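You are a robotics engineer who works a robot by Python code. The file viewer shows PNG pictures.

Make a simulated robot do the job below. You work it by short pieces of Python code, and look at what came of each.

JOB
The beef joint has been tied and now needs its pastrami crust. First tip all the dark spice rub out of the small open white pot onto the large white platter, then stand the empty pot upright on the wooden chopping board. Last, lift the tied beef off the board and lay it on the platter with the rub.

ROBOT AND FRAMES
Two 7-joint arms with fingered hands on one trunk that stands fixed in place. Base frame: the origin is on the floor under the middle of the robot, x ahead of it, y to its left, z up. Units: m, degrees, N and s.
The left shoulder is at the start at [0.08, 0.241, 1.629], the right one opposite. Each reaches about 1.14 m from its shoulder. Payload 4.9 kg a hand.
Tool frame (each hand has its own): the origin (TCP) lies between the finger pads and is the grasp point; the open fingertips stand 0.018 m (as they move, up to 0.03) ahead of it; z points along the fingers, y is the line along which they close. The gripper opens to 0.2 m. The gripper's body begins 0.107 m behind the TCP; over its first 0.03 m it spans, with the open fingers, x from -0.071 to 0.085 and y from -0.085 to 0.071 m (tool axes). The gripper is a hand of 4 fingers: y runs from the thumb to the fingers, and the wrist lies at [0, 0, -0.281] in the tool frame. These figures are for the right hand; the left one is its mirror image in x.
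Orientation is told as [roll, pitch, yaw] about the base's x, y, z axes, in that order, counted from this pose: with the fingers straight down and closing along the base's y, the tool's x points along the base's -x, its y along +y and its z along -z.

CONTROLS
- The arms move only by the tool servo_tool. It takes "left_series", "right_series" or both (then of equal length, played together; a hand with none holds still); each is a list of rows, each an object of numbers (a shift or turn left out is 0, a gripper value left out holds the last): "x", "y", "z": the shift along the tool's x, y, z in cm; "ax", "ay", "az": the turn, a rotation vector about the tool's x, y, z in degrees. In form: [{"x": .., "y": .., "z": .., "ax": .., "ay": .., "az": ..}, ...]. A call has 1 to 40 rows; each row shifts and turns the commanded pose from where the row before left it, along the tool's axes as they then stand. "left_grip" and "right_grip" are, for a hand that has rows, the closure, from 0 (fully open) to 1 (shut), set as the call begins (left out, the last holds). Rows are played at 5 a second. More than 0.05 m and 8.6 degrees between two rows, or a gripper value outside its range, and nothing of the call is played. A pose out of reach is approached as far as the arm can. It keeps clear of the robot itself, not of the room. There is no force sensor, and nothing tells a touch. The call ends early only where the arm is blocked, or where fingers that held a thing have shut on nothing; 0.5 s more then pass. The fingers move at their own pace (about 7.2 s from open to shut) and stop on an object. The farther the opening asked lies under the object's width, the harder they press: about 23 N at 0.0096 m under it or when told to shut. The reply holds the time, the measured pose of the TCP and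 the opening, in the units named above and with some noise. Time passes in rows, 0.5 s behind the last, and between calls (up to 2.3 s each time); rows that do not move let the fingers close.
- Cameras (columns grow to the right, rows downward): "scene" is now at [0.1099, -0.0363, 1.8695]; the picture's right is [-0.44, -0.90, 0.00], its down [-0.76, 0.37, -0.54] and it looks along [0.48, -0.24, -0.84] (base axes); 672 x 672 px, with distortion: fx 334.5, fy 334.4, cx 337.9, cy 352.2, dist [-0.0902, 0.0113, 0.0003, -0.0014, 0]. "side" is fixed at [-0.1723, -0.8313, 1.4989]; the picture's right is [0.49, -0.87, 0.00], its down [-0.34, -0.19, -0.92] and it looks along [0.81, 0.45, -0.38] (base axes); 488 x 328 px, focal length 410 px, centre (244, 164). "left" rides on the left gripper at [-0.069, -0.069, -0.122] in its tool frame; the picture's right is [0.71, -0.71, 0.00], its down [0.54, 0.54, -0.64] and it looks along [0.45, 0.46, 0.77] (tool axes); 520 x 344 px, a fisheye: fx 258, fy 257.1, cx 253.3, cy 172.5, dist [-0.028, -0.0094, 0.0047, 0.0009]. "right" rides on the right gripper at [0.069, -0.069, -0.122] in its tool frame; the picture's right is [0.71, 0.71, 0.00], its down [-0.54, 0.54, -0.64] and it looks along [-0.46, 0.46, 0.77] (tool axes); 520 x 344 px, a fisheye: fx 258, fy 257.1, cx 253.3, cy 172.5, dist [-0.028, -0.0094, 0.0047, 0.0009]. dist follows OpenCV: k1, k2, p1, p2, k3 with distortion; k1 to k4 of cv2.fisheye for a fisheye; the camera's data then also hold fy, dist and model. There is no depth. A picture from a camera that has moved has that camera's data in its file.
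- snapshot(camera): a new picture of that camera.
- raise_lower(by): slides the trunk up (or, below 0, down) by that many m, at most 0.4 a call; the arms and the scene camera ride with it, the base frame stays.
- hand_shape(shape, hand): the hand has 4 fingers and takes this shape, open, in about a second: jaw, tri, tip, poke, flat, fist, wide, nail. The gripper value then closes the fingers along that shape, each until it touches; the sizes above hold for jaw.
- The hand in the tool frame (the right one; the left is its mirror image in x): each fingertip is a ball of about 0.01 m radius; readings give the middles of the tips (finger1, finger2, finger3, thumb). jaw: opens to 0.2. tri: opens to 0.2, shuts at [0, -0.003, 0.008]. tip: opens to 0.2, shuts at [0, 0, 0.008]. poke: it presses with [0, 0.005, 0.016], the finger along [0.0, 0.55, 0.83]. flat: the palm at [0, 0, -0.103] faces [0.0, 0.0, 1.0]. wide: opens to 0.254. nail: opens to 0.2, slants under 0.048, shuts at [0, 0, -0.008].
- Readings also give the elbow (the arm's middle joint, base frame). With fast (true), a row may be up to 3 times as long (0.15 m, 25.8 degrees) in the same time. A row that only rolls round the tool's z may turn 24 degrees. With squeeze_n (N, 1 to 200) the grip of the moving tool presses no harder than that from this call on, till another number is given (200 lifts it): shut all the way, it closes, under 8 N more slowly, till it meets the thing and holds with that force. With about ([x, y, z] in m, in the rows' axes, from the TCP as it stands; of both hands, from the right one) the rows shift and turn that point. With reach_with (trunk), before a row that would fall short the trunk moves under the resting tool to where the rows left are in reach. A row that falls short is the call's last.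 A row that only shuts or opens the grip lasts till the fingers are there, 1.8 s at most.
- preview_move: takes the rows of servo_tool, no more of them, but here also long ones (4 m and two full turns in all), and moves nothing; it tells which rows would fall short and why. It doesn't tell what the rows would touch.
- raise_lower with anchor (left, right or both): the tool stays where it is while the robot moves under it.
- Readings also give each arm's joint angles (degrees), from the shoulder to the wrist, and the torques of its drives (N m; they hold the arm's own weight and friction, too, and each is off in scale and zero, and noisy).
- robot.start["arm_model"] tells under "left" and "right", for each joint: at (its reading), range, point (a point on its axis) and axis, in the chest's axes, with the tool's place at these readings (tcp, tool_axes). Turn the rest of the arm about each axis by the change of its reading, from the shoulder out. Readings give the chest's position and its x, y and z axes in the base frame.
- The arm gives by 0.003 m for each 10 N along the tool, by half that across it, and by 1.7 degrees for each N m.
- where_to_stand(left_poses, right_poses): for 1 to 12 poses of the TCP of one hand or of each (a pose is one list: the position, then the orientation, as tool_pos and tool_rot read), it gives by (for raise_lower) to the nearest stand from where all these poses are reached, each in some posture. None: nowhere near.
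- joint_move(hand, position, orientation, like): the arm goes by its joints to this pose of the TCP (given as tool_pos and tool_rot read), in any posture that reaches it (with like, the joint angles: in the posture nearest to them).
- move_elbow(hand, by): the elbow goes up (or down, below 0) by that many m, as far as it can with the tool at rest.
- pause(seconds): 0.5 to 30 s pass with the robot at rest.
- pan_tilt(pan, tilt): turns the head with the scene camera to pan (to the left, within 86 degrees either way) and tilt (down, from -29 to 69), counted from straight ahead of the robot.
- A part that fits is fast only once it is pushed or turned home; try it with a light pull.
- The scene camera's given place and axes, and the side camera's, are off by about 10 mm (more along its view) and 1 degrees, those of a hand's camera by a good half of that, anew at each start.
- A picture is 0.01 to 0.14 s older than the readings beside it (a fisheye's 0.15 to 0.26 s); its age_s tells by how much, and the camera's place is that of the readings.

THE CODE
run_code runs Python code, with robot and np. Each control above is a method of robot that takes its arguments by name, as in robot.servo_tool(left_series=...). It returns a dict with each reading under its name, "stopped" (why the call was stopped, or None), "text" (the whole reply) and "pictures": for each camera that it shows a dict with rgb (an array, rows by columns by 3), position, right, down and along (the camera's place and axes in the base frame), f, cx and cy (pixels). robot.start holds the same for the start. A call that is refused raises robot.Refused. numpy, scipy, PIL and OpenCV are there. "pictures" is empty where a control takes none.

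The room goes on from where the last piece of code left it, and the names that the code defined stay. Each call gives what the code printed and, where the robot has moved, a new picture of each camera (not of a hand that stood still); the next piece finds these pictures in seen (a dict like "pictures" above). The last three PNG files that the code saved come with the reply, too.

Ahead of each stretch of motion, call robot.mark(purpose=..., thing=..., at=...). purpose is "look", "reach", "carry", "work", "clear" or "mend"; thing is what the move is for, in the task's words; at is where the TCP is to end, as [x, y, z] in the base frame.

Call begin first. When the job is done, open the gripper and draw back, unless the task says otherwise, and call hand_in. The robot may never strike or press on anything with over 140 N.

Request:
begin()

```text
The code runs in /workdir/runs/start0.
clock: 0.0
left_tool_pos: [0.7121, 0.4161, 1.2593]
left_tool_rot: [0.0, 0.0, 0.0]
left_gripper_width: 0.1994
left_shape: jaw
left_fingertips: [[-0.1103, 0.0002, 0.0079], [-0.0004, 0.1099, 0.0077], [0.1098, -0.0006, 0.0082], [0.0002, -0.1093, 0.0077]]
left_joint angles: [-28.1, 70.2, 80.2, 92.7, 109.8, 100.0, -151.2]
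left_joint torques: [1.77, 34.4, -14.41, 4.59, 0.0, 0.26, -0.32]
left_elbow: [0.4721, 0.0777, 1.4839]
right_tool_pos: [0.4572, -0.6733, 1.2459]
right_tool_rot: [0.0, 0.1, 0.0]
right_gripper_width: 0.2
right_shape: jaw
right_fingertips: [[0.1092, -0.0004, 0.0086], [-0.0004, 0.109, 0.0081], [-0.1086, -0.0003, 0.0083], [0.0003, -0.1107, 0.008]]
right_joint angles: [-2.1, 83.7, 97.6, 107.4, 98.6, 84.7, -16.2]
right_joint torques: [0.55, 27.36, -11.89, 2.63, -0.06, -0.06, -0.12]
right_elbow: [0.5241, -0.2652, 1.5743]
trunk travel left (down, up): [-0.647, 0.193]
chest position: [0.0086, -0.0024, 1.6283]
chest axes: [[1.0, 0.0, -0.0052], [0.0, 1.0, 0.0011], [0.0052, -0.0011, 1.0]]
head pan, tilt: [-26.0, 57.1]
at 0 s; pictures: scene, right, left, side
```

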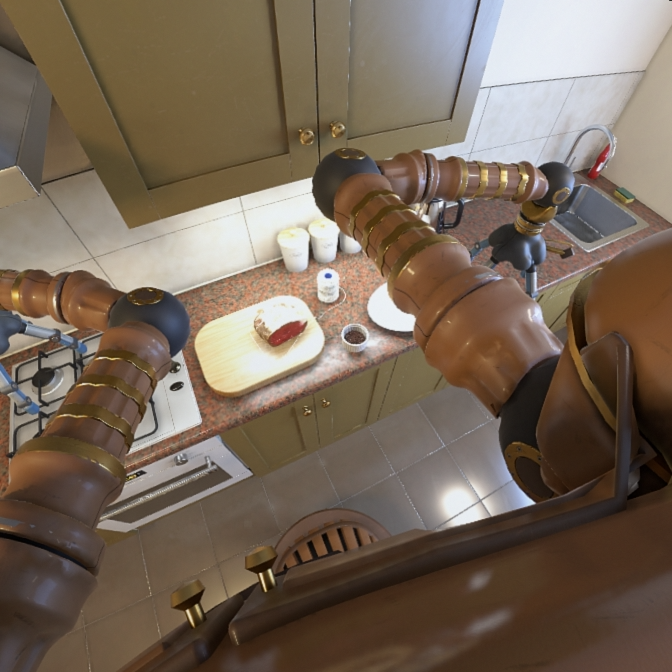

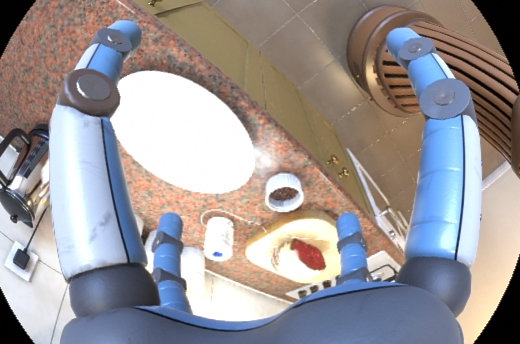

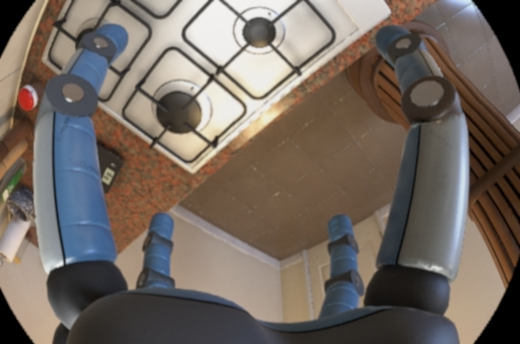

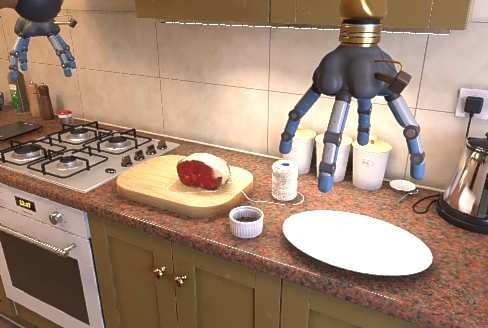

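```python
import cv2, json
from PIL import Image
S=robot.start
print(S.keys())
for k,p in S['pictures'].items():
    print(k,{a:(b if a!='rgb' else b.shape) for a,b in p.items()})
print(json.dumps(S['arm_model'],default=lambda o:np.array(o).tolist()))
def crop(p,box,s,name):
    im=Image.fromarray(p['rgb']).crop(box)
    im=im.resize((int(im.width*s),int(im.height*s)),Image.BICUBIC); im.save(name)
P=S['pictures']
crop(P['scene'],(180,220,460,420),4,'a.png')
crop(P['side'],(100,120,460,300),3.5,'b.png')
crop(P['right'],(90,50,370,310),4,'c.png')
```

```text
dict_keys(['stopped', 'text', 'clock', 'left_tool_pos', 'left_tool_rot', 'left_gripper_width', 'left_shape', 'left_fingertips', 'left_joint angles', 'left_joint torques', 'left_elbow', 'right_tool_pos', 'right_tool_rot', 'right_gripper_width', 'right_shape', 'right_fingertips', 'right_joint angles', 'right_joint torques', 'right_elbow', 'trunk travel left (down, up)', 'chest position', 'chest axes', 'head pan, tilt', 'pictures', 'arm_model'])
scene {'position': array([ 0.1099, -0.0363,  1.8695]), 'right': array([-0.4383, -0.8988,  0.0013]), 'down': array([-0.7579,  0.3688, -0.5381]), 'along': array([ 0.4832, -0.2368, -0.8429]), 'f': 334.5, 'cx': 337.9, 'cy': 352.2, 'fy': 334.4, 'dist': array([-0.0902,  0.0113,  0.0003, -0.0014,  0.    ]), 'model': 'radial', 'age_s': 0.037, 'rgb': (672, 672, 3)}
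right {'position': array([ 0.3887, -0.7411,  1.3675]), 'right': array([-0.7073,  0.7069,  0.0019]), 'down': array([0.5421, 0.5406, 0.6433]), 'along': array([ 0.4538,  0.4561, -0.7656]), 'f': 258.0, 'cx': 253.3, 'cy': 172.5, 'fy': 257.1, 'dist': array([-0.028 , -0.0094,  0.0047,  0.0009]), 'model': 'fisheye', 'age_s': 0.199, 'rgb': (344, 520, 3)}
left {'position': array([0.7794, 0.3477, 1.3801]), 'right': array([-7.087e-01, -7.055e-01, -4.000e-04]), 'down': array([-0.5394,  0.5415,  0.645 ]), 'along': array([-0.4548,  0.4573, -0.7642]), 'f': 258.0, 'cx': 253.3, 'cy': 172.5, 'fy': 257.1, 'dist': array([-0.028 , -0.0094,  0.0047,  0.0009]), 'model': 'fisheye', 'age_s': 0.219, 'rgb': (344, 520, 3)}
side {'position': array([-0.1723, -0.8313,  1.4989]), 'right': array([ 0.4893, -0.8721,  0.    ]), 'down': array([-0.3352, -0.1881, -0.9232]), 'along': array([ 0.8051,  0.4517, -0.3844]), 'f': 410.4, 'cx': 244.0, 'cy': 164.0, 'age_s': 0.066, 'rgb': (328, 488, 3)}
{"left": {"at": [-28.09, 70.19, 80.25, 92.73, 109.84, 100.01, -151.19], "range": [[-107.0, 107.0], [-66.0, 124.0], [-147.0, 147.0], [2.0, 147.0], [-164.0, 164.0], [-115.0, 115.0], [-172.0, 172.0]], "point": [[0.0709, 0.2429, 0.1106], [0.0715, 0.2428, 0.0003], [0.1831, 0.1833, -0.0446], [0.4647, 0.0794, -0.1424], [0.5627, 0.1767, -0.1326], [0.6956, 0.4189, -0.0829], [0.6963, 0.4188, -0.1529]], "axis": [[-0.0052, 0.0011, 1.0], [-0.4708, -0.8822, -0.0015], [-0.8318, 0.4434, 0.334], [0.21, -0.3057, 0.9287], [-0.4736, -0.8628, -0.1769], [-0.8758, 0.4825, -0.0086], [-0.0091, 0.0014, 1.0]], "slides": [false, false, false, false, false, false, false], "tcp": [0.6982, 0.4185, -0.3636], "tool_axes": [[-1.0, 0.0008, -0.0091], [0.0008, 1.0, -0.0014], [0.0091, -0.0014, -1.0]]}, "right": {"at": [-2.08, 83.66, 97.64, 107.43, 98.61, 84.72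, -16.21], "range": [[-107.0, 107.0], [-66.0, 124.0], [-147.0, 147.0], [2.0, 147.0], [-164.0, 164.0], [-115.0, 115.0], [-172.0, 172.0]], "point": [[0.0709, -0.239, 0.1111], [0.0715, -0.2391, 0.0008], [0.2048, -0.2343, -0.0133], [0.5168, -0.2641, -0.0517], [0.5198, -0.4013, -0.0698], [0.4421, -0.6697, -0.096], [0.4428, -0.6698, -0.166]], "axis": [[0.0052, -0.0011, -1.0], [0.0363, -0.9993, 0.0013], [0.9938, 0.0359, -0.1053], [-0.1091, 0.1277, -0.9858], [-0.2767, -0.9564, -0.0933], [0.9603, -0.2788, 0.0094], [0.0094, -0.0014, -1.0]], "slides": [false, false, false, false, false, false, false], "tcp": [0.4447, -0.6701, -0.3767], "tool_axes": [[-1.0, -0.0003, -0.0094], [-0.0003, 1.0, -0.0014], [0.0094, -0.0014, -1.0]]}}
at 0 s; pictures: a.png, b.png, c.png
```

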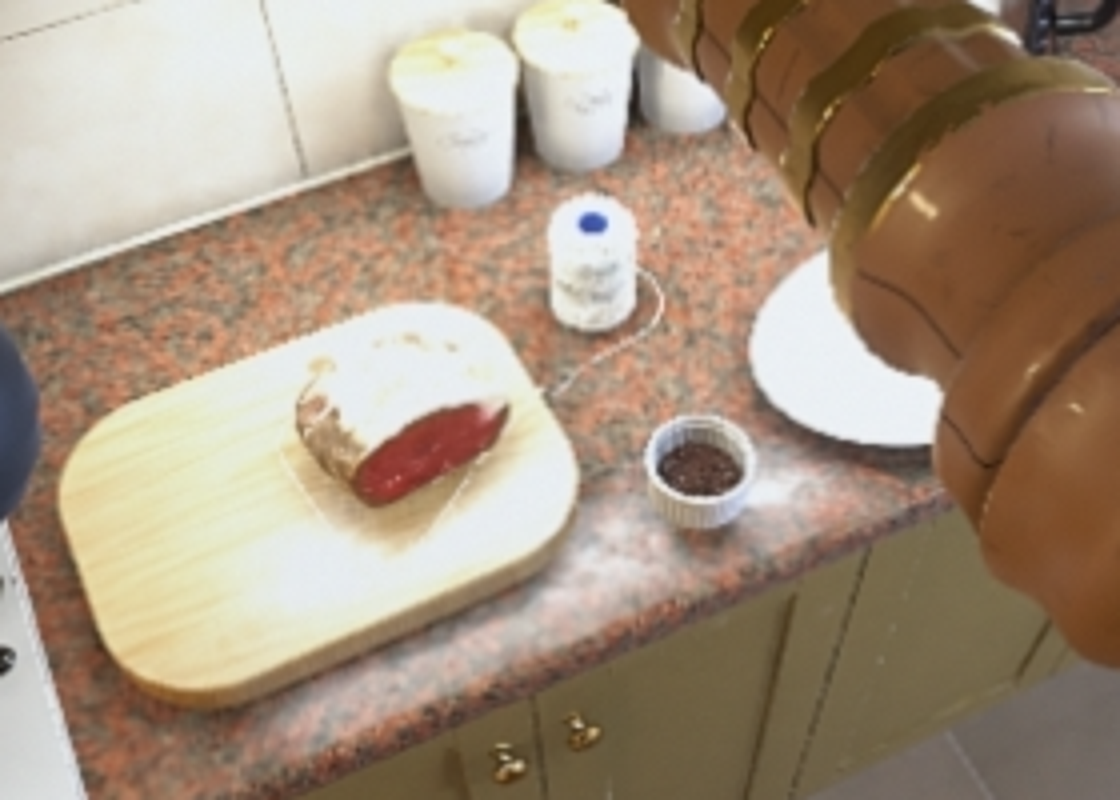

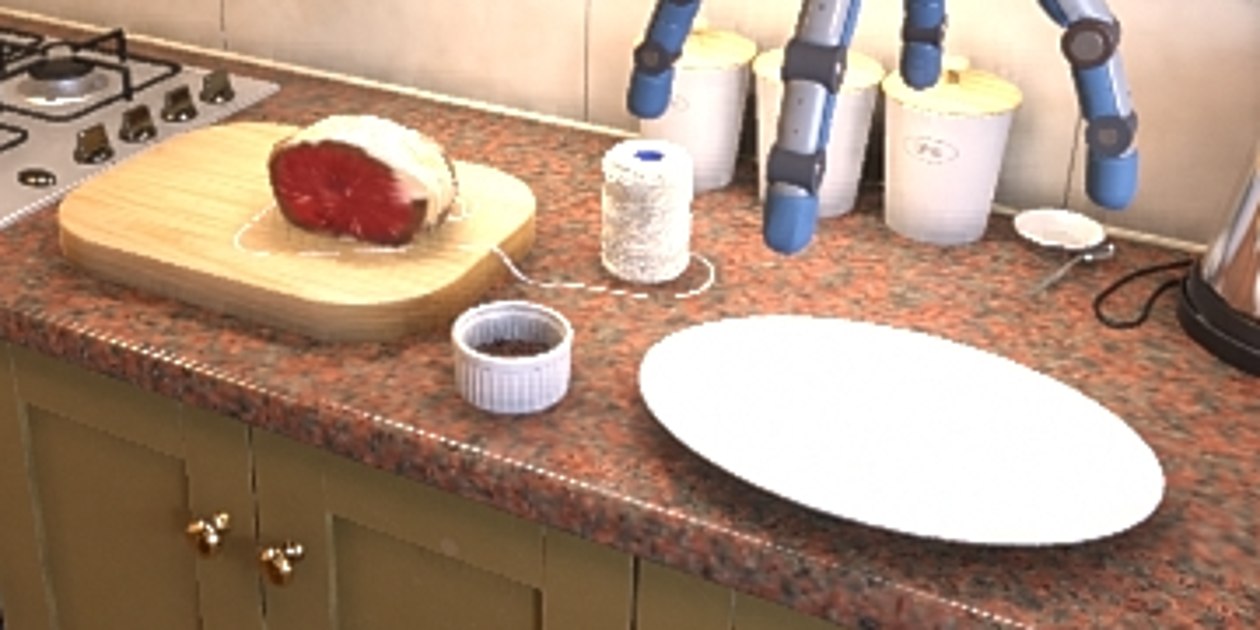

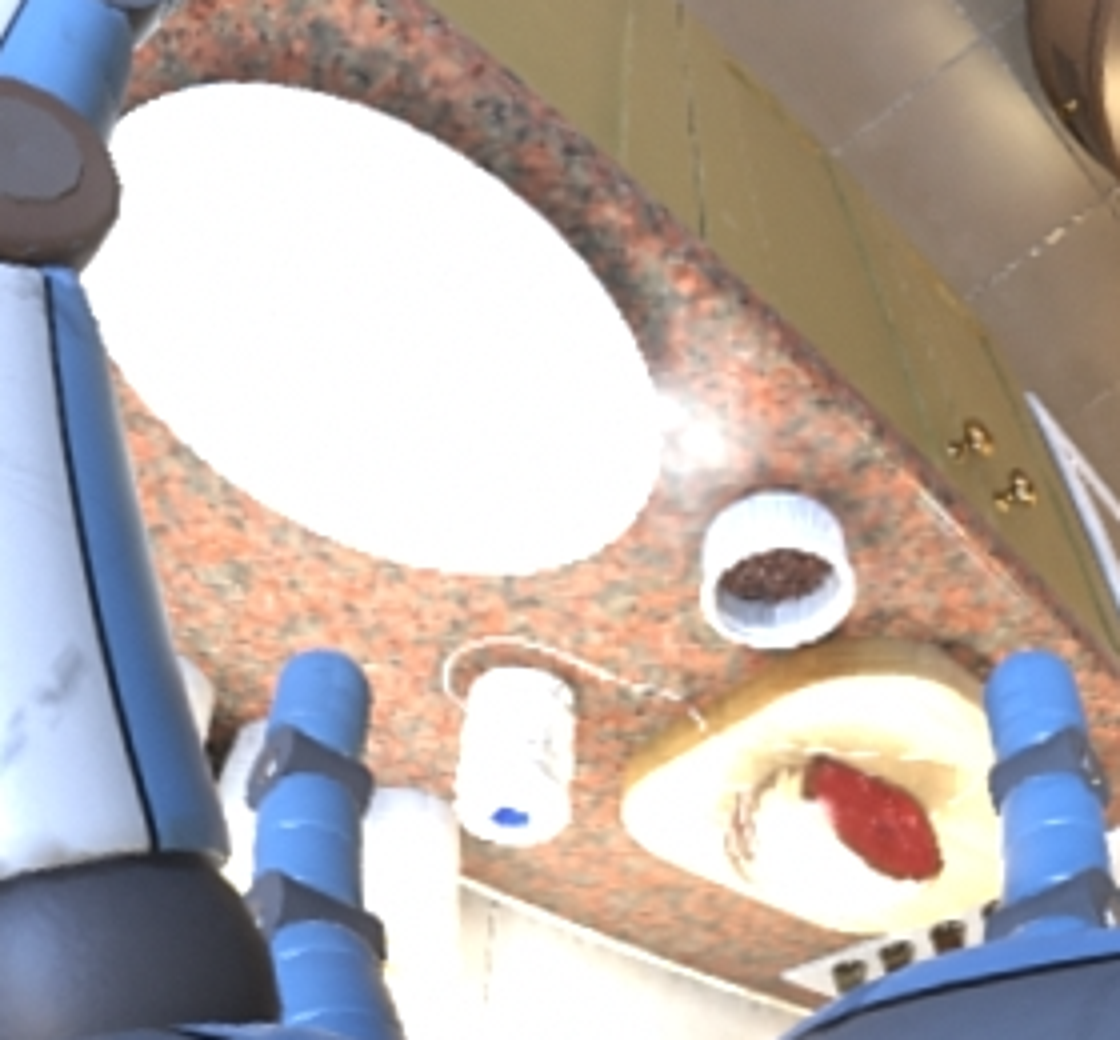

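```python
from scipy.spatial.transform import Rotation as Rot
from scipy.optimize import least_squares
def Kof(p): return np.array([[p['f'],0,p['cx']],[0,p.get('fy',p['f']),p['cy']],[0,0,1.]])
def Rc(p): return np.array([p['right'],p['down'],p['along']]).T
def ray(p,uv):
    uv=np.array(uv,float).reshape(1,1,2); m=p.get('model')
    if m=='fisheye': n=cv2.fisheye.undistortPoints(uv,Kof(p),np.array(p['dist']))[0,0]
    elif m=='radial': n=cv2.undistortPointsIter(uv,Kof(p),np.array(p['dist']),None,None,(3,100,1e-9))[0,0]
    else: n=np.array([(uv[0,0,0]-p['cx'])/p['f'],(uv[0,0,1]-p['cy'])/p['f']])
    d=Rc(p)@np.array([n[0],n[1],1.]); return np.array(p['position']),d/np.linalg.norm(d)
def proj(p,X):
    X=np.atleast_2d(X); c=(X-p['position'])@Rc(p); m=p.get('model')
    if m=='fisheye':
        r=np.hypot(c[:,0],c[:,1]); th=np.arctan2(r,c[:,2]); k=p['dist']
        td=th*(1+k[0]*th**2+k[1]*th**4+k[2]*th**6+k[3]*th**8)
        return np.c_[p['cx']+p['f']*td*c[:,0]/r,p['cy']+p['fy']*td*c[:,1]/r]
    if m=='radial': return cv2.projectPoints(c,np.zeros(3),np.zeros(3),Kof(p),np.array(p['dist']))[0][:,0]
    return np.c_[p['cx']+p['f']*c[:,0]/c[:,2],p['cy']+p['f']*c[:,1]/c[:,2]]
def tri(obs):
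    A=np.zeros((3,3));b=np.zeros(3);rs=[ray(p,uv) for p,uv in obs]
    for o,d in rs:
        M=np.eye(3)-np.outer(d,d);A+=M;b+=M@o
    X=np.linalg.solve(A,b)
    return X.round(4),[round(float(np.linalg.norm(np.cross(X-o,d))),4) for o,d in rs]
def onz(p,uv,z):
    o,d=ray(p,uv); return (o+d*(z-o[2])/d[2]).round(4)
sc=lambda x,y:(180+x/4-.5,220+y/4-.5)
sd=lambda x,y:(100+x/3.5-.5,120+y/3.5-.5)
rt=lambda x,y:(90+x/4-.5,50+y/4-.5)
pts={'spool':(sc(592,222),sd(648,155),rt(510,817)),
'potrim':(sc(701,457),sd(512,328),rt(778,595)),
'knob1':(sc(509,768),sd(204,537),rt(1020,488)),
'knob2':(sc(583,735),sd(277,567),rt(975,437))}
for k,(a,b,c) in pts.items():
    print(k,tri([(P['scene'],a),(P['side'],b),(P['right'],c)]),tri([(P['scene'],a),(P['side'],b)]),tri([(P['scene'],a),(P['right'],c)]),tri([(P['side'],b),(P['right'],c)]))
AV={}
for cam in ['scene','side','right','left']:
    ims=[robot.snapshot(camera=cam)['pictures'][cam] for i in range(6)]
    q=dict(ims[-1]); q['rgb']=np.mean([i['rgb'] for i in ims],0).astype(np.uint8); AV[cam]=q
    print(cam,[i['position'] for i in ims][:3])
crop(AV['scene'],(0,0,672,672),2,'a.png')
crop(AV['side'],(0,0,488,328),3,'b.png')
crop(AV['right'],(0,0,520,344),3,'c.png')
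```

```text
spool (array([ 0.8938, -0.3809,  1.0126]), [0.0141, 0.0091, 0.0198]) (array([ 0.8952, -0.3784,  1.0241]), [0.0057, 0.0057]) (array([ 0.9001, -0.3837,  1.0031]), [0.016, 0.016]) (array([ 0.8448, -0.4043,  1.0333]), [0.0117, 0.0117])
potrim (array([ 0.6586, -0.3746,  0.956 ]), [0.014, 0.0075, 0.0193]) (array([ 0.6662, -0.3704,  0.9624]), [0.0047, 0.0047]) (array([ 0.6616, -0.3764,  0.9472]), [0.016, 0.016]) (array([ 0.6302, -0.3939,  0.9745]), [0.0099, 0.0099])
knob1 (array([ 0.5589, -0.1418,  0.7448]), [0.0162, 0.0085, 0.0194]) (array([ 0.5663, -0.1365,  0.7505]), [0.0079, 0.0079]) (array([ 0.5618, -0.1437,  0.7358]), [0.017, 0.017]) (array([ 0.5407, -0.1592,  0.7597]), [0.011, 0.011])
knob2 (array([ 0.559 , -0.2157,  0.7438]), [0.0167, 0.0071, 0.0197]) (array([ 0.5684, -0.21  ,  0.7469]), [0.0075, 0.0075]) (array([ 0.5614, -0.2175,  0.7356]), [0.0177, 0.0177]) (array([ 0.5385, -0.2346,  0.7623]), [0.0098, 0.0098])
scene [array([ 0.1099, -0.0363,  1.8695]), array([ 0.1099, -0.0363,  1.8695]), array([ 0.1099, -0.0363,  1.8695])]
side [array([-0.1723, -0.8313,  1.4989]), array([-0.1723, -0.8313,  1.4989]), array([-0.1723, -0.8313,  1.4989])]
right [array([ 0.3887, -0.7411,  1.3675]), array([ 0.3887, -0.7411,  1.3675]), array([ 0.3887, -0.7411,  1.3675])]
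left [array([0.7794, 0.3477, 1.3801]), array([0.7794, 0.3477, 1.3801]), array([0.7794, 0.3477, 1.3801])]
at 0 s; pictures: a.png, b.png, c.png
```

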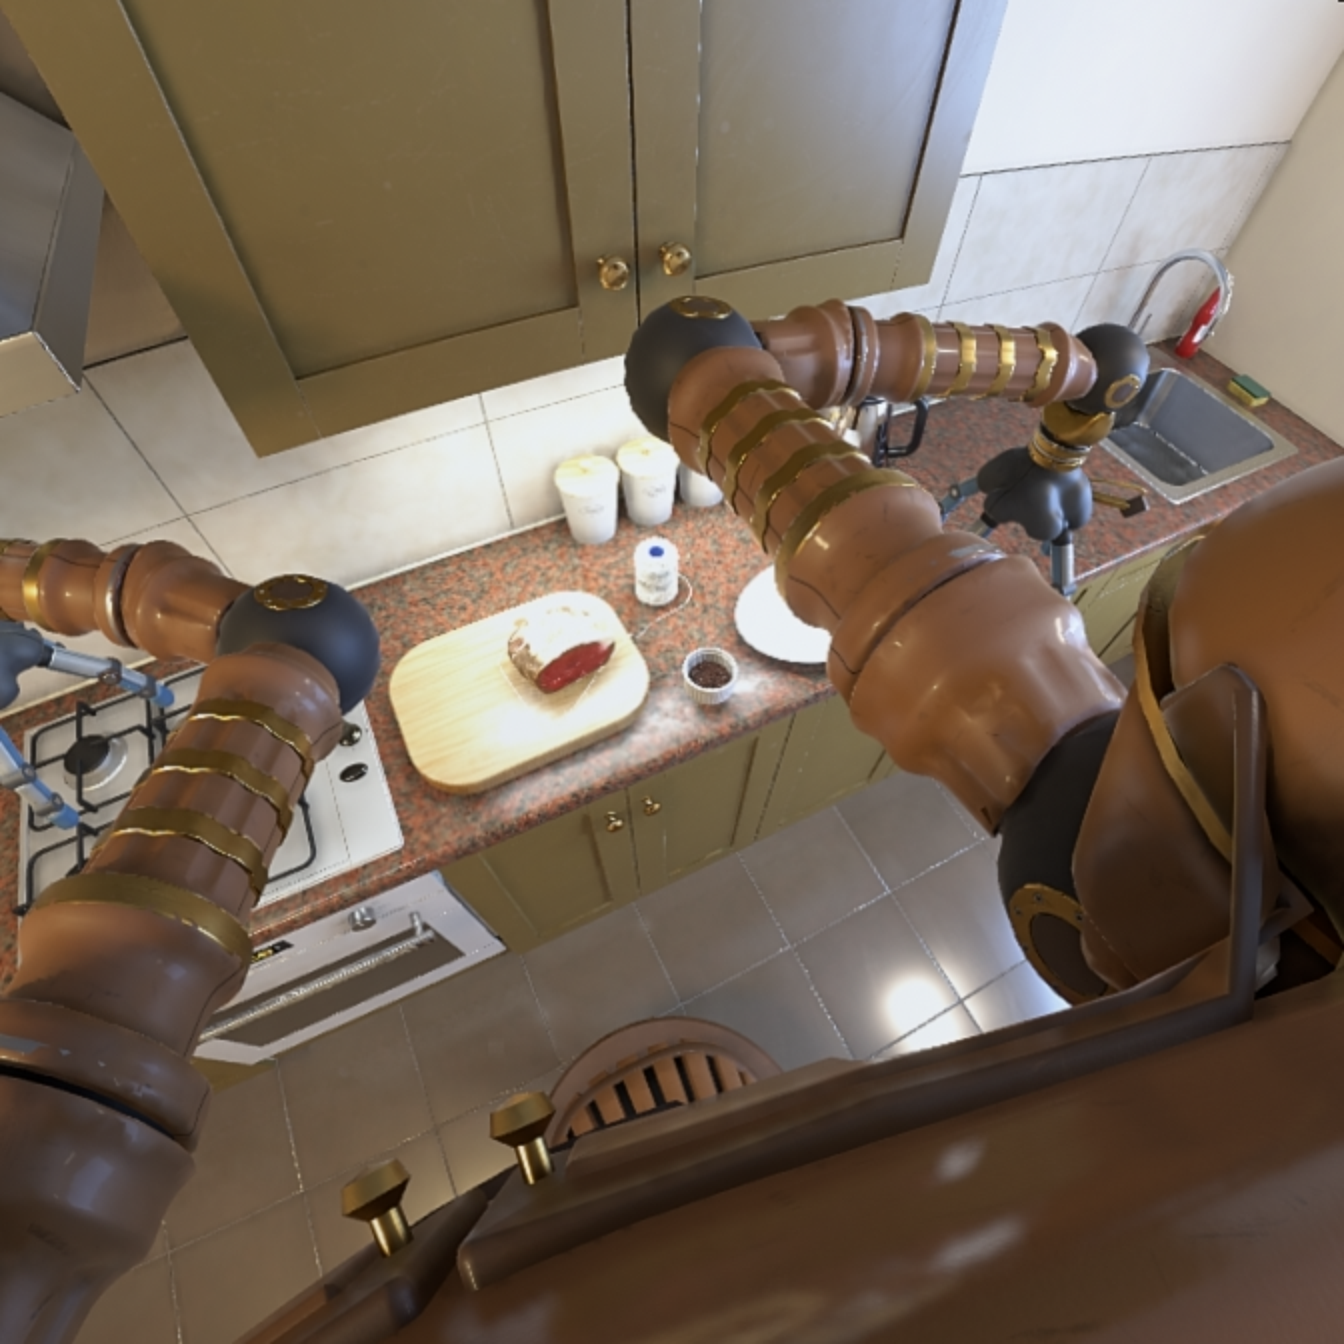

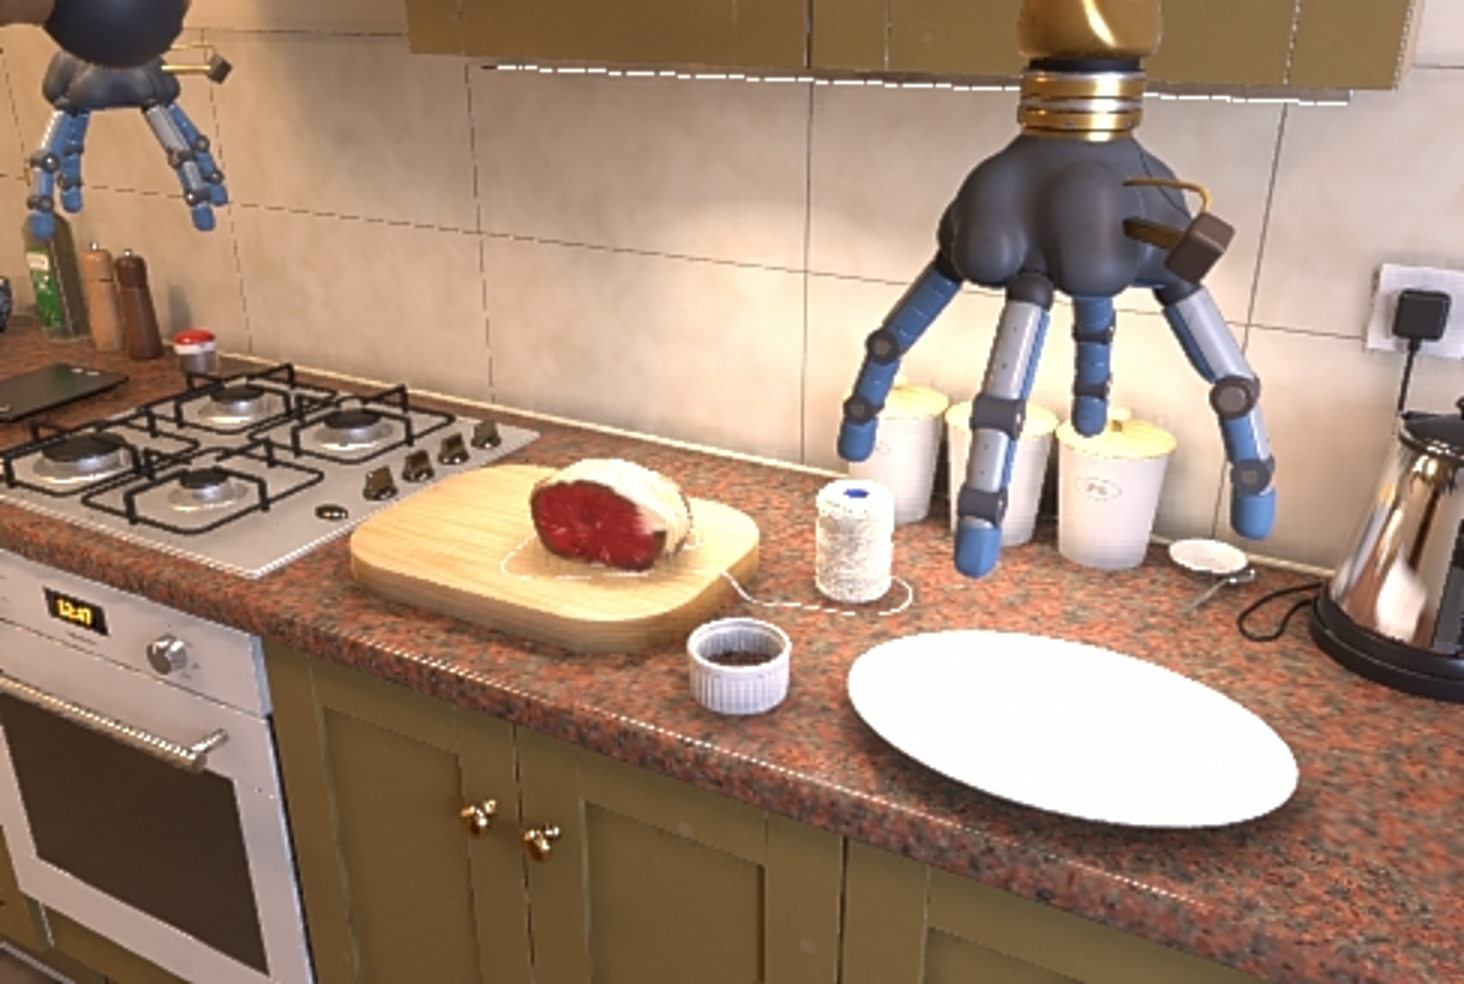

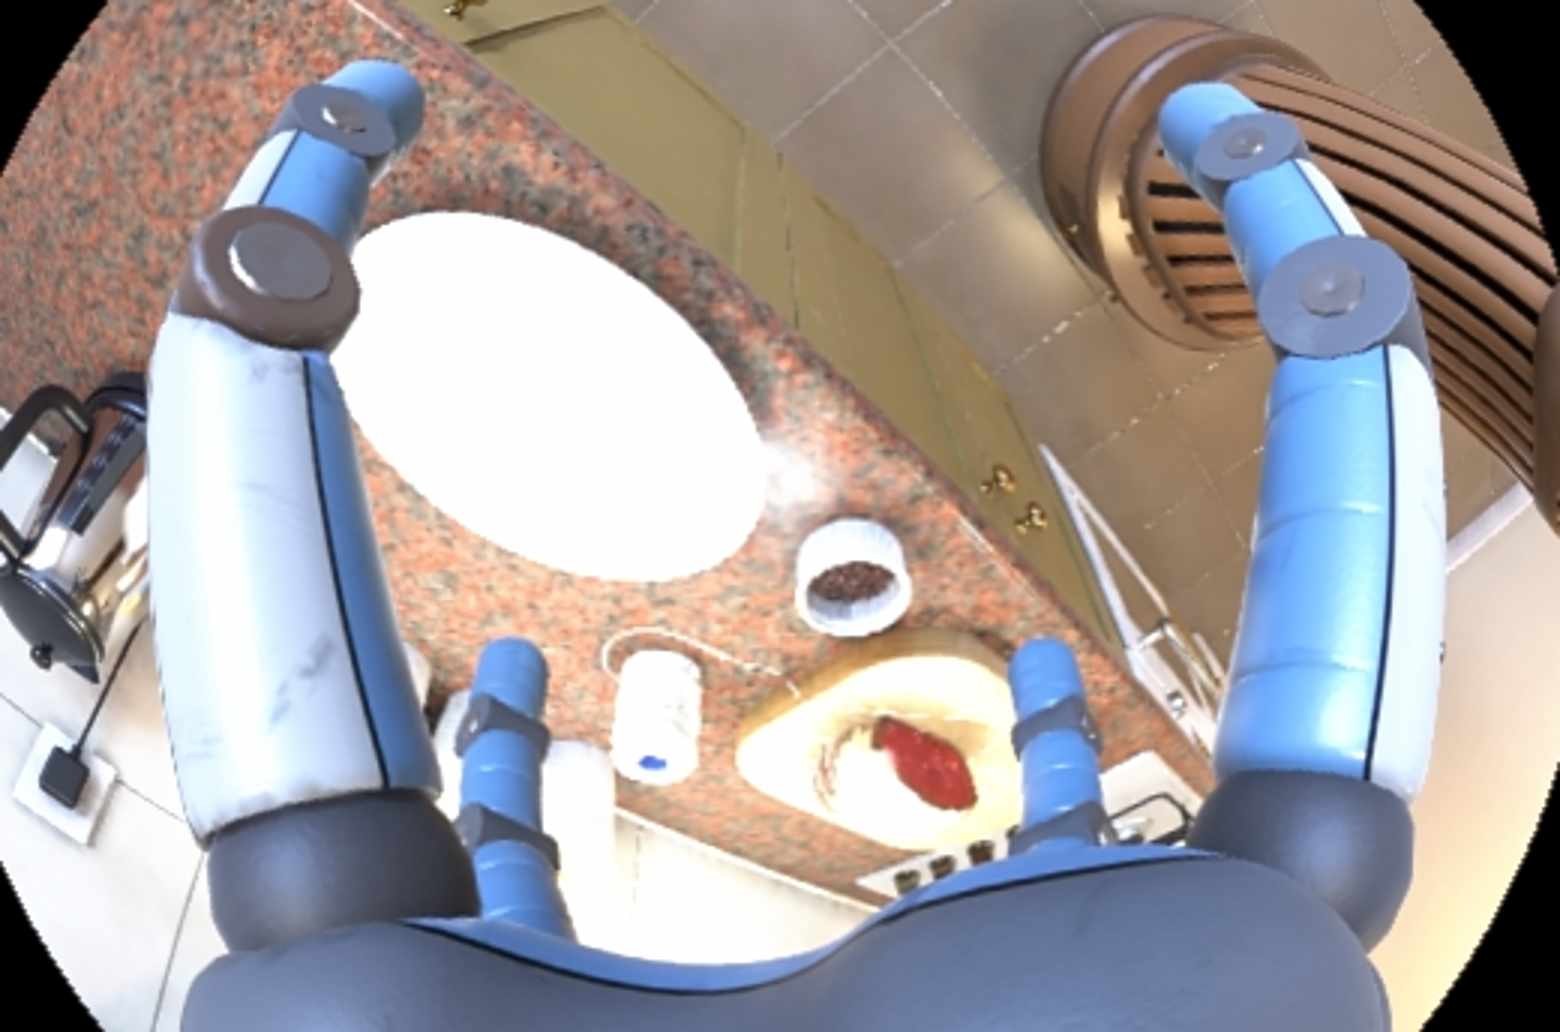

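```python
R0=np.diag([-1.,1,-1])
def Rof(rpy): return Rot.from_euler('xyz',rpy,degrees=True).as_matrix()@R0
def rpyof(R): return Rot.from_matrix(R@R0.T).as_euler('xyz',degrees=True)
def tips(r,h): return np.array(r[h+'_tool_pos'])+np.array(r[h+'_fingertips'])@Rof(r[h+'_tool_rot']).T
from PIL import ImageDraw
def view(p,box,s,name=None,pts=None,balls=None,lines=None,gamma=1):
    a=p['rgb']
    if gamma!=1: a=(255*(a/255.)**gamma).astype(np.uint8)
    im=Image.fromarray(a).crop(box); im=im.resize((int(im.width*s),int(im.height*s)),Image.BICUBIC)
    d=ImageDraw.Draw(im); f=lambda X:(proj(p,X)+.5-np.array(box[:2]))*s
    if pts is not None:
        for u,v in f(pts): d.ellipse((u-2,v-2,u+2,v+2),fill=(0,255,0))
    if balls is not None:
        for X in balls:
            u,v=f(X)[0]; r=0.01/np.linalg.norm(X-p['position'])*p['f']*s
            d.ellipse((u-r,v-r,u+r,v+r),outline=(255,0,0))
    if lines is not None:
        for L in lines: d.line([tuple(q) for q in f(L)],fill=(0,255,0))
    if name: im.save(name)
    return im
TR=tips(S,'right');TL=tips(S,'left')
view(AV['side'],(265,110,440,200),8,'a.png',balls=TR)
a=view(AV['side'],(0,20,90,100),8,balls=TL);b=view(AV['scene'],(0,330,100,430),7,balls=TL)
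im=Image.new('RGB',(1420,700));im.paste(a,(0,0));im.paste(b,(720,0));im.save('b.png')
view(AV['right'],(0,0,520,344),3,'c.png',balls=TR)
```

```text
at 0 s; pictures: a.png, b.png, c.png
```

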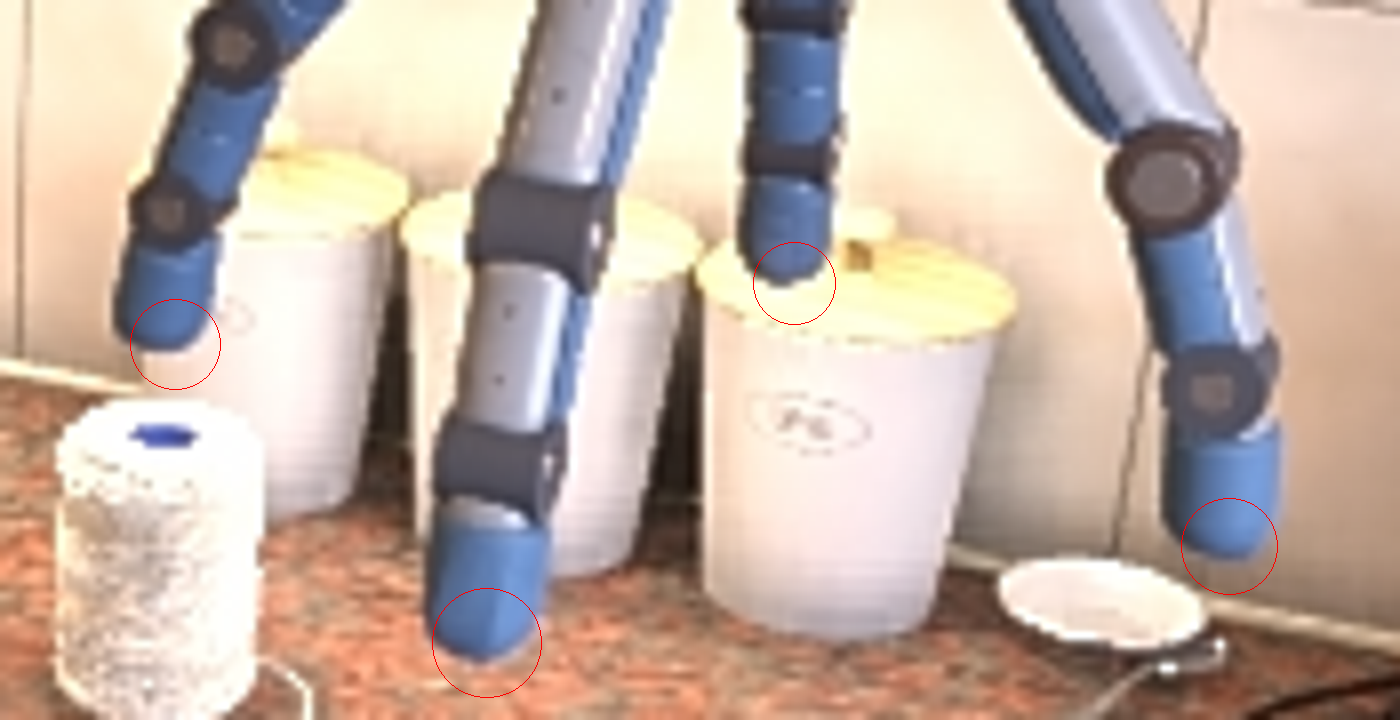

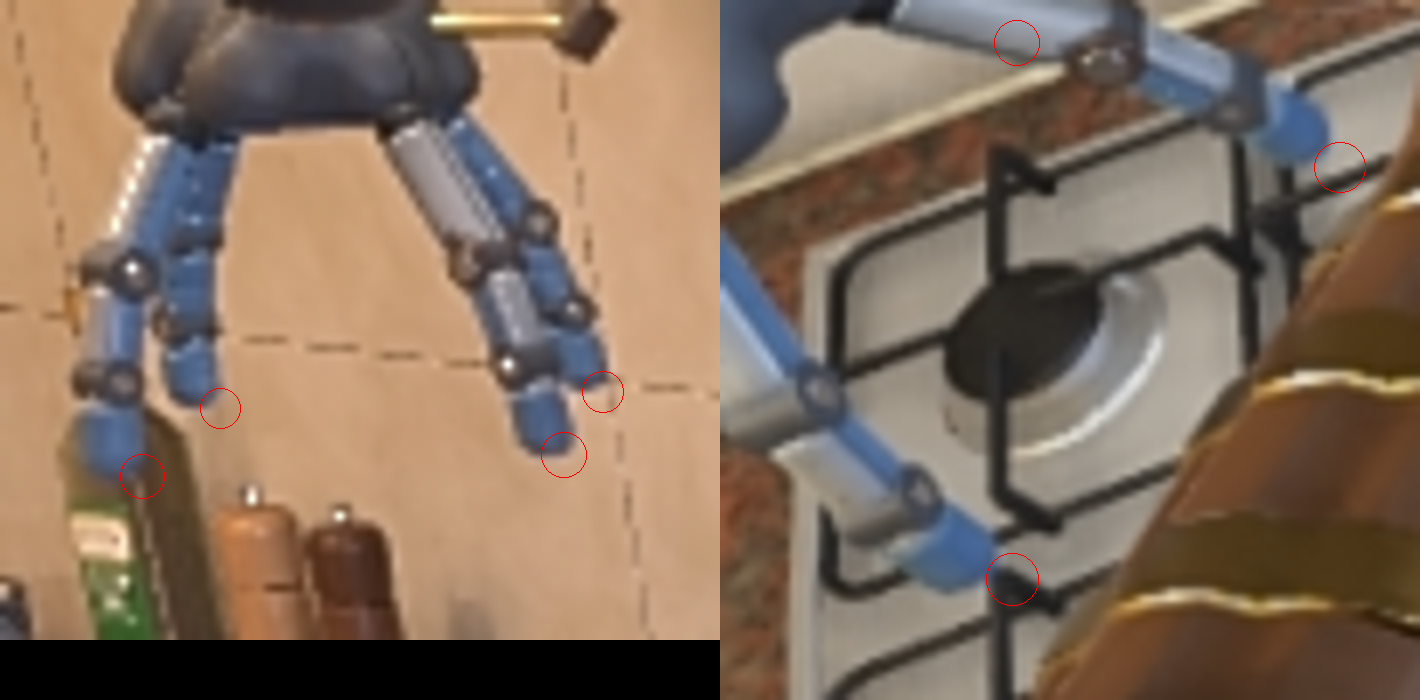

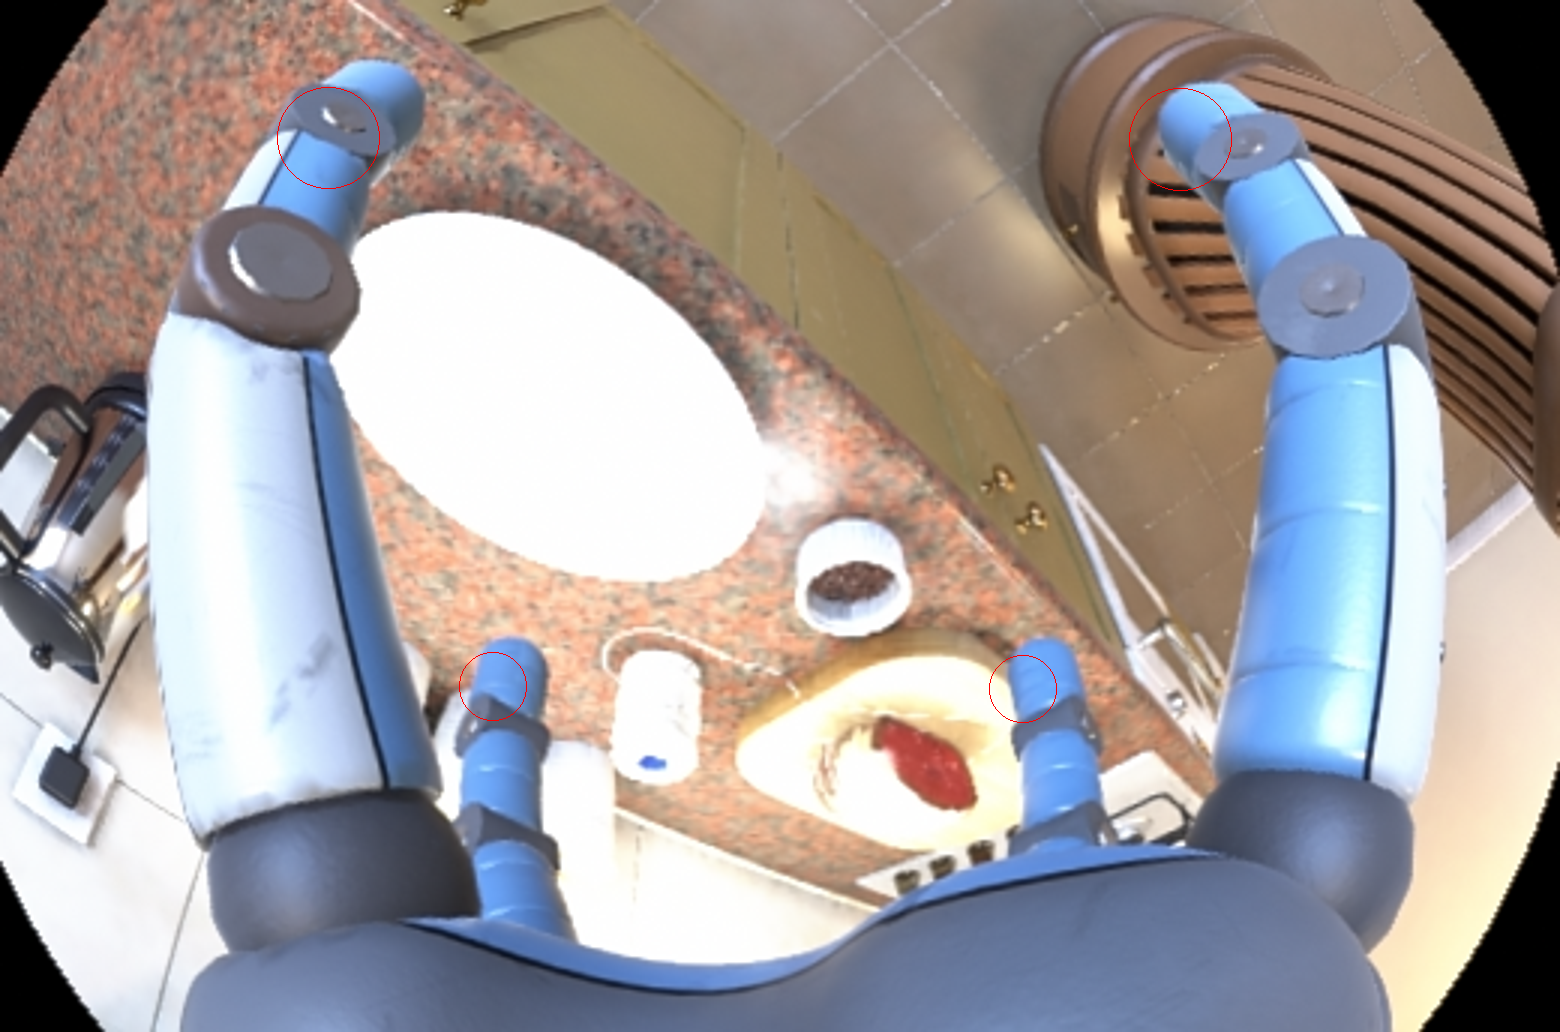

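```python
def px(x,y,s,ox=0,oy=0): return (ox+x/s-.5,oy+y/s-.5)
def corr(p,c):
    q=dict(p); R=Rc(p); u,_,vt=np.linalg.svd(R); R=u@vt
    q['position']=p['position']+R@c[:3]; R=R@Rot.from_rotvec(c[3:]).as_matrix()
    q['right'],q['down'],q['along']=R.T; return q
known=[]
for X,uv in zip(TR,[(482,606),(160,307),(784,245),(1222,510)]): known.append(('side',AV['side'],X,px(*uv,8,265,110),.7))
pr=(proj(AV['side'],TL)+.5-[0,20])*8; print(pr)
for a,b in [((142,476),(113,455)),((220,408),(192,386)),((563,455),(543,433)),((602,391),(582,368))]:
    i=np.argmin(np.linalg.norm(pr-a,axis=1)); known.append(('side',AV['side'],TL[i],px(*b,8,0,20),.7))
pr=(proj(AV['scene'],TL)+.5-[0,330])*7
for a,b in [((619,167),(578,133)),((292,579),(242,560))]:
    i=np.argmin(np.linalg.norm(pr-a,axis=1)); known.append(('scene',AV['scene'],TL[i],px(*b,7,0,330),1))
for X,uv in zip(TR,[(1207,128),(1043,671),(513,671),(374,108)]): known.append(('right',AV['right'],X,px(*uv,3),1.8))
feat={k:[('scene',AV['scene'],a),('side',AV['side'],b),('right',AV['right'],c)] for k,(a,b,c) in pts.items()}
A=lambda x,y:('scene',AV['scene'],px(x,y,2));B=lambda x,y:('side',AV['side'],px(x,y,3));C=lambda x,y:('right',AV['right'],px(x,y,3))
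feat.update(hobn=[A(402,849),B(252,577),C(1147,752)],hobf=[B(540,432),C(857,881)],t1=[A(487,421),B(805,270)],t2=[A(188,515),B(480,233)],t3=[A(512,528),B(802,465),C(637,822)],cabl=[A(260,457),B(411,53)],cabr=[A(928,283),B(1393,88)],plug=[B(1422,314),C(62,778)])
cams=['scene','side','right']
def BA():
    names=list(feat)
    def res(x):
        c={k:x[6*i:6*i+6] for i,k in enumerate(cams)}; X={n:x[18+3*i:21+3*i] for i,n in enumerate(names)}; r=[]
        for k in cams:
            s=.6 if k=='right' else 1; r+=list(c[k][:3]/(np.array([.008,.008,.014])*s))+list(c[k][3:]/(.014*s))
        for k,p,Y,uv,sg in known: r+=list((proj(corr(p,c[k]),Y)[0]-uv)/sg)
        for n in names:
            for k,p,uv in feat[n]: r+=list((proj(corr(p,c[k]),X[n])[0]-uv)/.7)
        r+=[(X['hobn'][2]-X['hobf'][2])/.002,(X['t1'][2]-X['t2'][2])/.001,(X['cabl'][2]-X['cabr'][2])/.001]+list((X['t1']-X['t3'])[:2]/.002)
        return np.array(r)
    x0=np.r_[np.zeros(18),np.concatenate([tri([(p,uv) for k,p,uv in feat[n]])[0] for n in names])]
    o=least_squares(res,x0,loss='soft_l1',x_scale=.01)
    sig=np.sqrt(np.diag(np.linalg.inv(o.jac.T@o.jac)))
    print(o.cost,np.round(o.fun,1))
    for i,n in enumerate(names): print(n,o.x[18+3*i:21+3*i].round(4),sig[18+3*i:21+3*i].round(4))
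    c={k:o.x[6*i:6*i+6] for i,k in enumerate(cams)}
    for k in c: print(k,c[k][:3].round(4),np.degrees(c[k][3:]).round(2))
    return c
CC=BA()
```

```text
[[603.30823939 392.05255997]
 [220.75776208 408.10036891]
 [142.0782182  476.34502159]
 [564.44722863 454.74557615]]
12.636157348113393 [-0.6 -0.2  0.2 -1.2  1.2  0.  -0.2  0.2  0.1 -0.5  0.4  0.4 -1.9  0.6
 -0.1 -1.7  1.4 -0.5 -0.3  0.   1.   0.6 -0.1  0.2 -0.4 -0.8  0.3 -0.1
  0.2 -0.  -0.5 -0.4 -0.6  0.  -0.7  0.4  0.3 -0.7  0.2  0.7 -0.3 -0.6
  0.2 -0.9 -1.1 -0.2 -0.   0.1  0.1  0.   0.   0.1  0.3 -0.2 -0.1  0.8
 -0.   0.7  0.   0.4  0.3  0.   0.   0.3  0.2  0.3 -0.  -0.  -0.3  0.3
 -0.1 -2.  -0.3 -0.2  0.8 -0.8 -0.5  0.5 -0.7  0.1 -0.7 -0.1  0.7  0.2
 -0.1  0.2  0.2 -0.1  0.5  0.4  0.4 -0.3  0.9  0.1 -0.   0.1  0.1 -0.
  0.  -0.  -0.  -0.1  0.  -0.1  0.1 -0.1 -0.3 -0.   0.1 -0.4 -0. ]
spool [ 0.8786 -0.3875  1.015 ] [0.0046 0.0023 0.0031]
potrim [ 0.6505 -0.3786  0.9561] [0.0033 0.0022 0.003 ]
knob1 [ 0.55   -0.1455  0.7478] [0.0037 0.0027 0.0036]
knob2 [ 0.5505 -0.2188  0.7455] [0.0037 0.0026 0.0037]
hobn [0.5928 0.1726 0.9129] [0.0035 0.0031 0.0033]
hobf [1.0864 0.172  0.9135] [0.0102 0.0087 0.0038]
t1 [ 1.1524 -0.1975  1.1647] [0.006  0.003  0.0034]
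t2 [1.1487 0.2988 1.1648] [0.0063 0.0044 0.0034]
t3 [ 1.1531 -0.1974  0.9137] [0.0061 0.003  0.0044]
cabl [0.831  0.0986 1.4204] [0.0034 0.0026 0.0021]
cabr [ 0.8317 -0.7973  1.4204] [0.0059 0.0019 0.0021]
plug [ 1.1227 -0.8491  1.1992] [0.0317 0.0032 0.0086]
scene [-0.0052 -0.0018  0.0032] [-0.98  0.94  0.01]
side [-0.0018  0.0015  0.0009] [-0.43  0.31  0.34]
right [-0.0091  0.0028 -0.0012] [-0.84  0.66 -0.24]
at 0 s; pictures: none, as the robot has not moved
```

```python
Q={k:corr(AV[k],CC[k]) for k in cams}
def circ(c,r,n=48,ry=None):
    t=np.linspace(0,2*np.pi,n); return np.c_[c[0]+r*np.cos(t),c[1]+(ry or r)*np.sin(t),c[2]+0*t]
def hcat(ims,name):
    im=Image.new('RGB',(sum(i.width for i in ims),max(i.height for i in ims)));x=0
    for i in ims: im.paste(i,(x,0));x+=i.width
    im.save(name)
L=[circ([.6505,-.3786,.956],.043),circ([.6505,-.3786,.908],.041)]
hcat([view(Q['scene'],(335,318,375,358),13,lines=L),view(Q['side'],(222,198,270,246),11,lines=L),view(Q['right'],(260,168,308,216),11,lines=L,gamma=2)],'a.png')
hcat([view(Q['scene'],(240,290,325,365),9,gamma=2),view(Q['right'],(240,215,335,290),9,gamma=2)],'b.png')
view(Q['side'],(155,140,315,215),10,'c.png',gamma=1.3)
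```

```text
at 0 s; pictures: a.png, b.png, c.png
```

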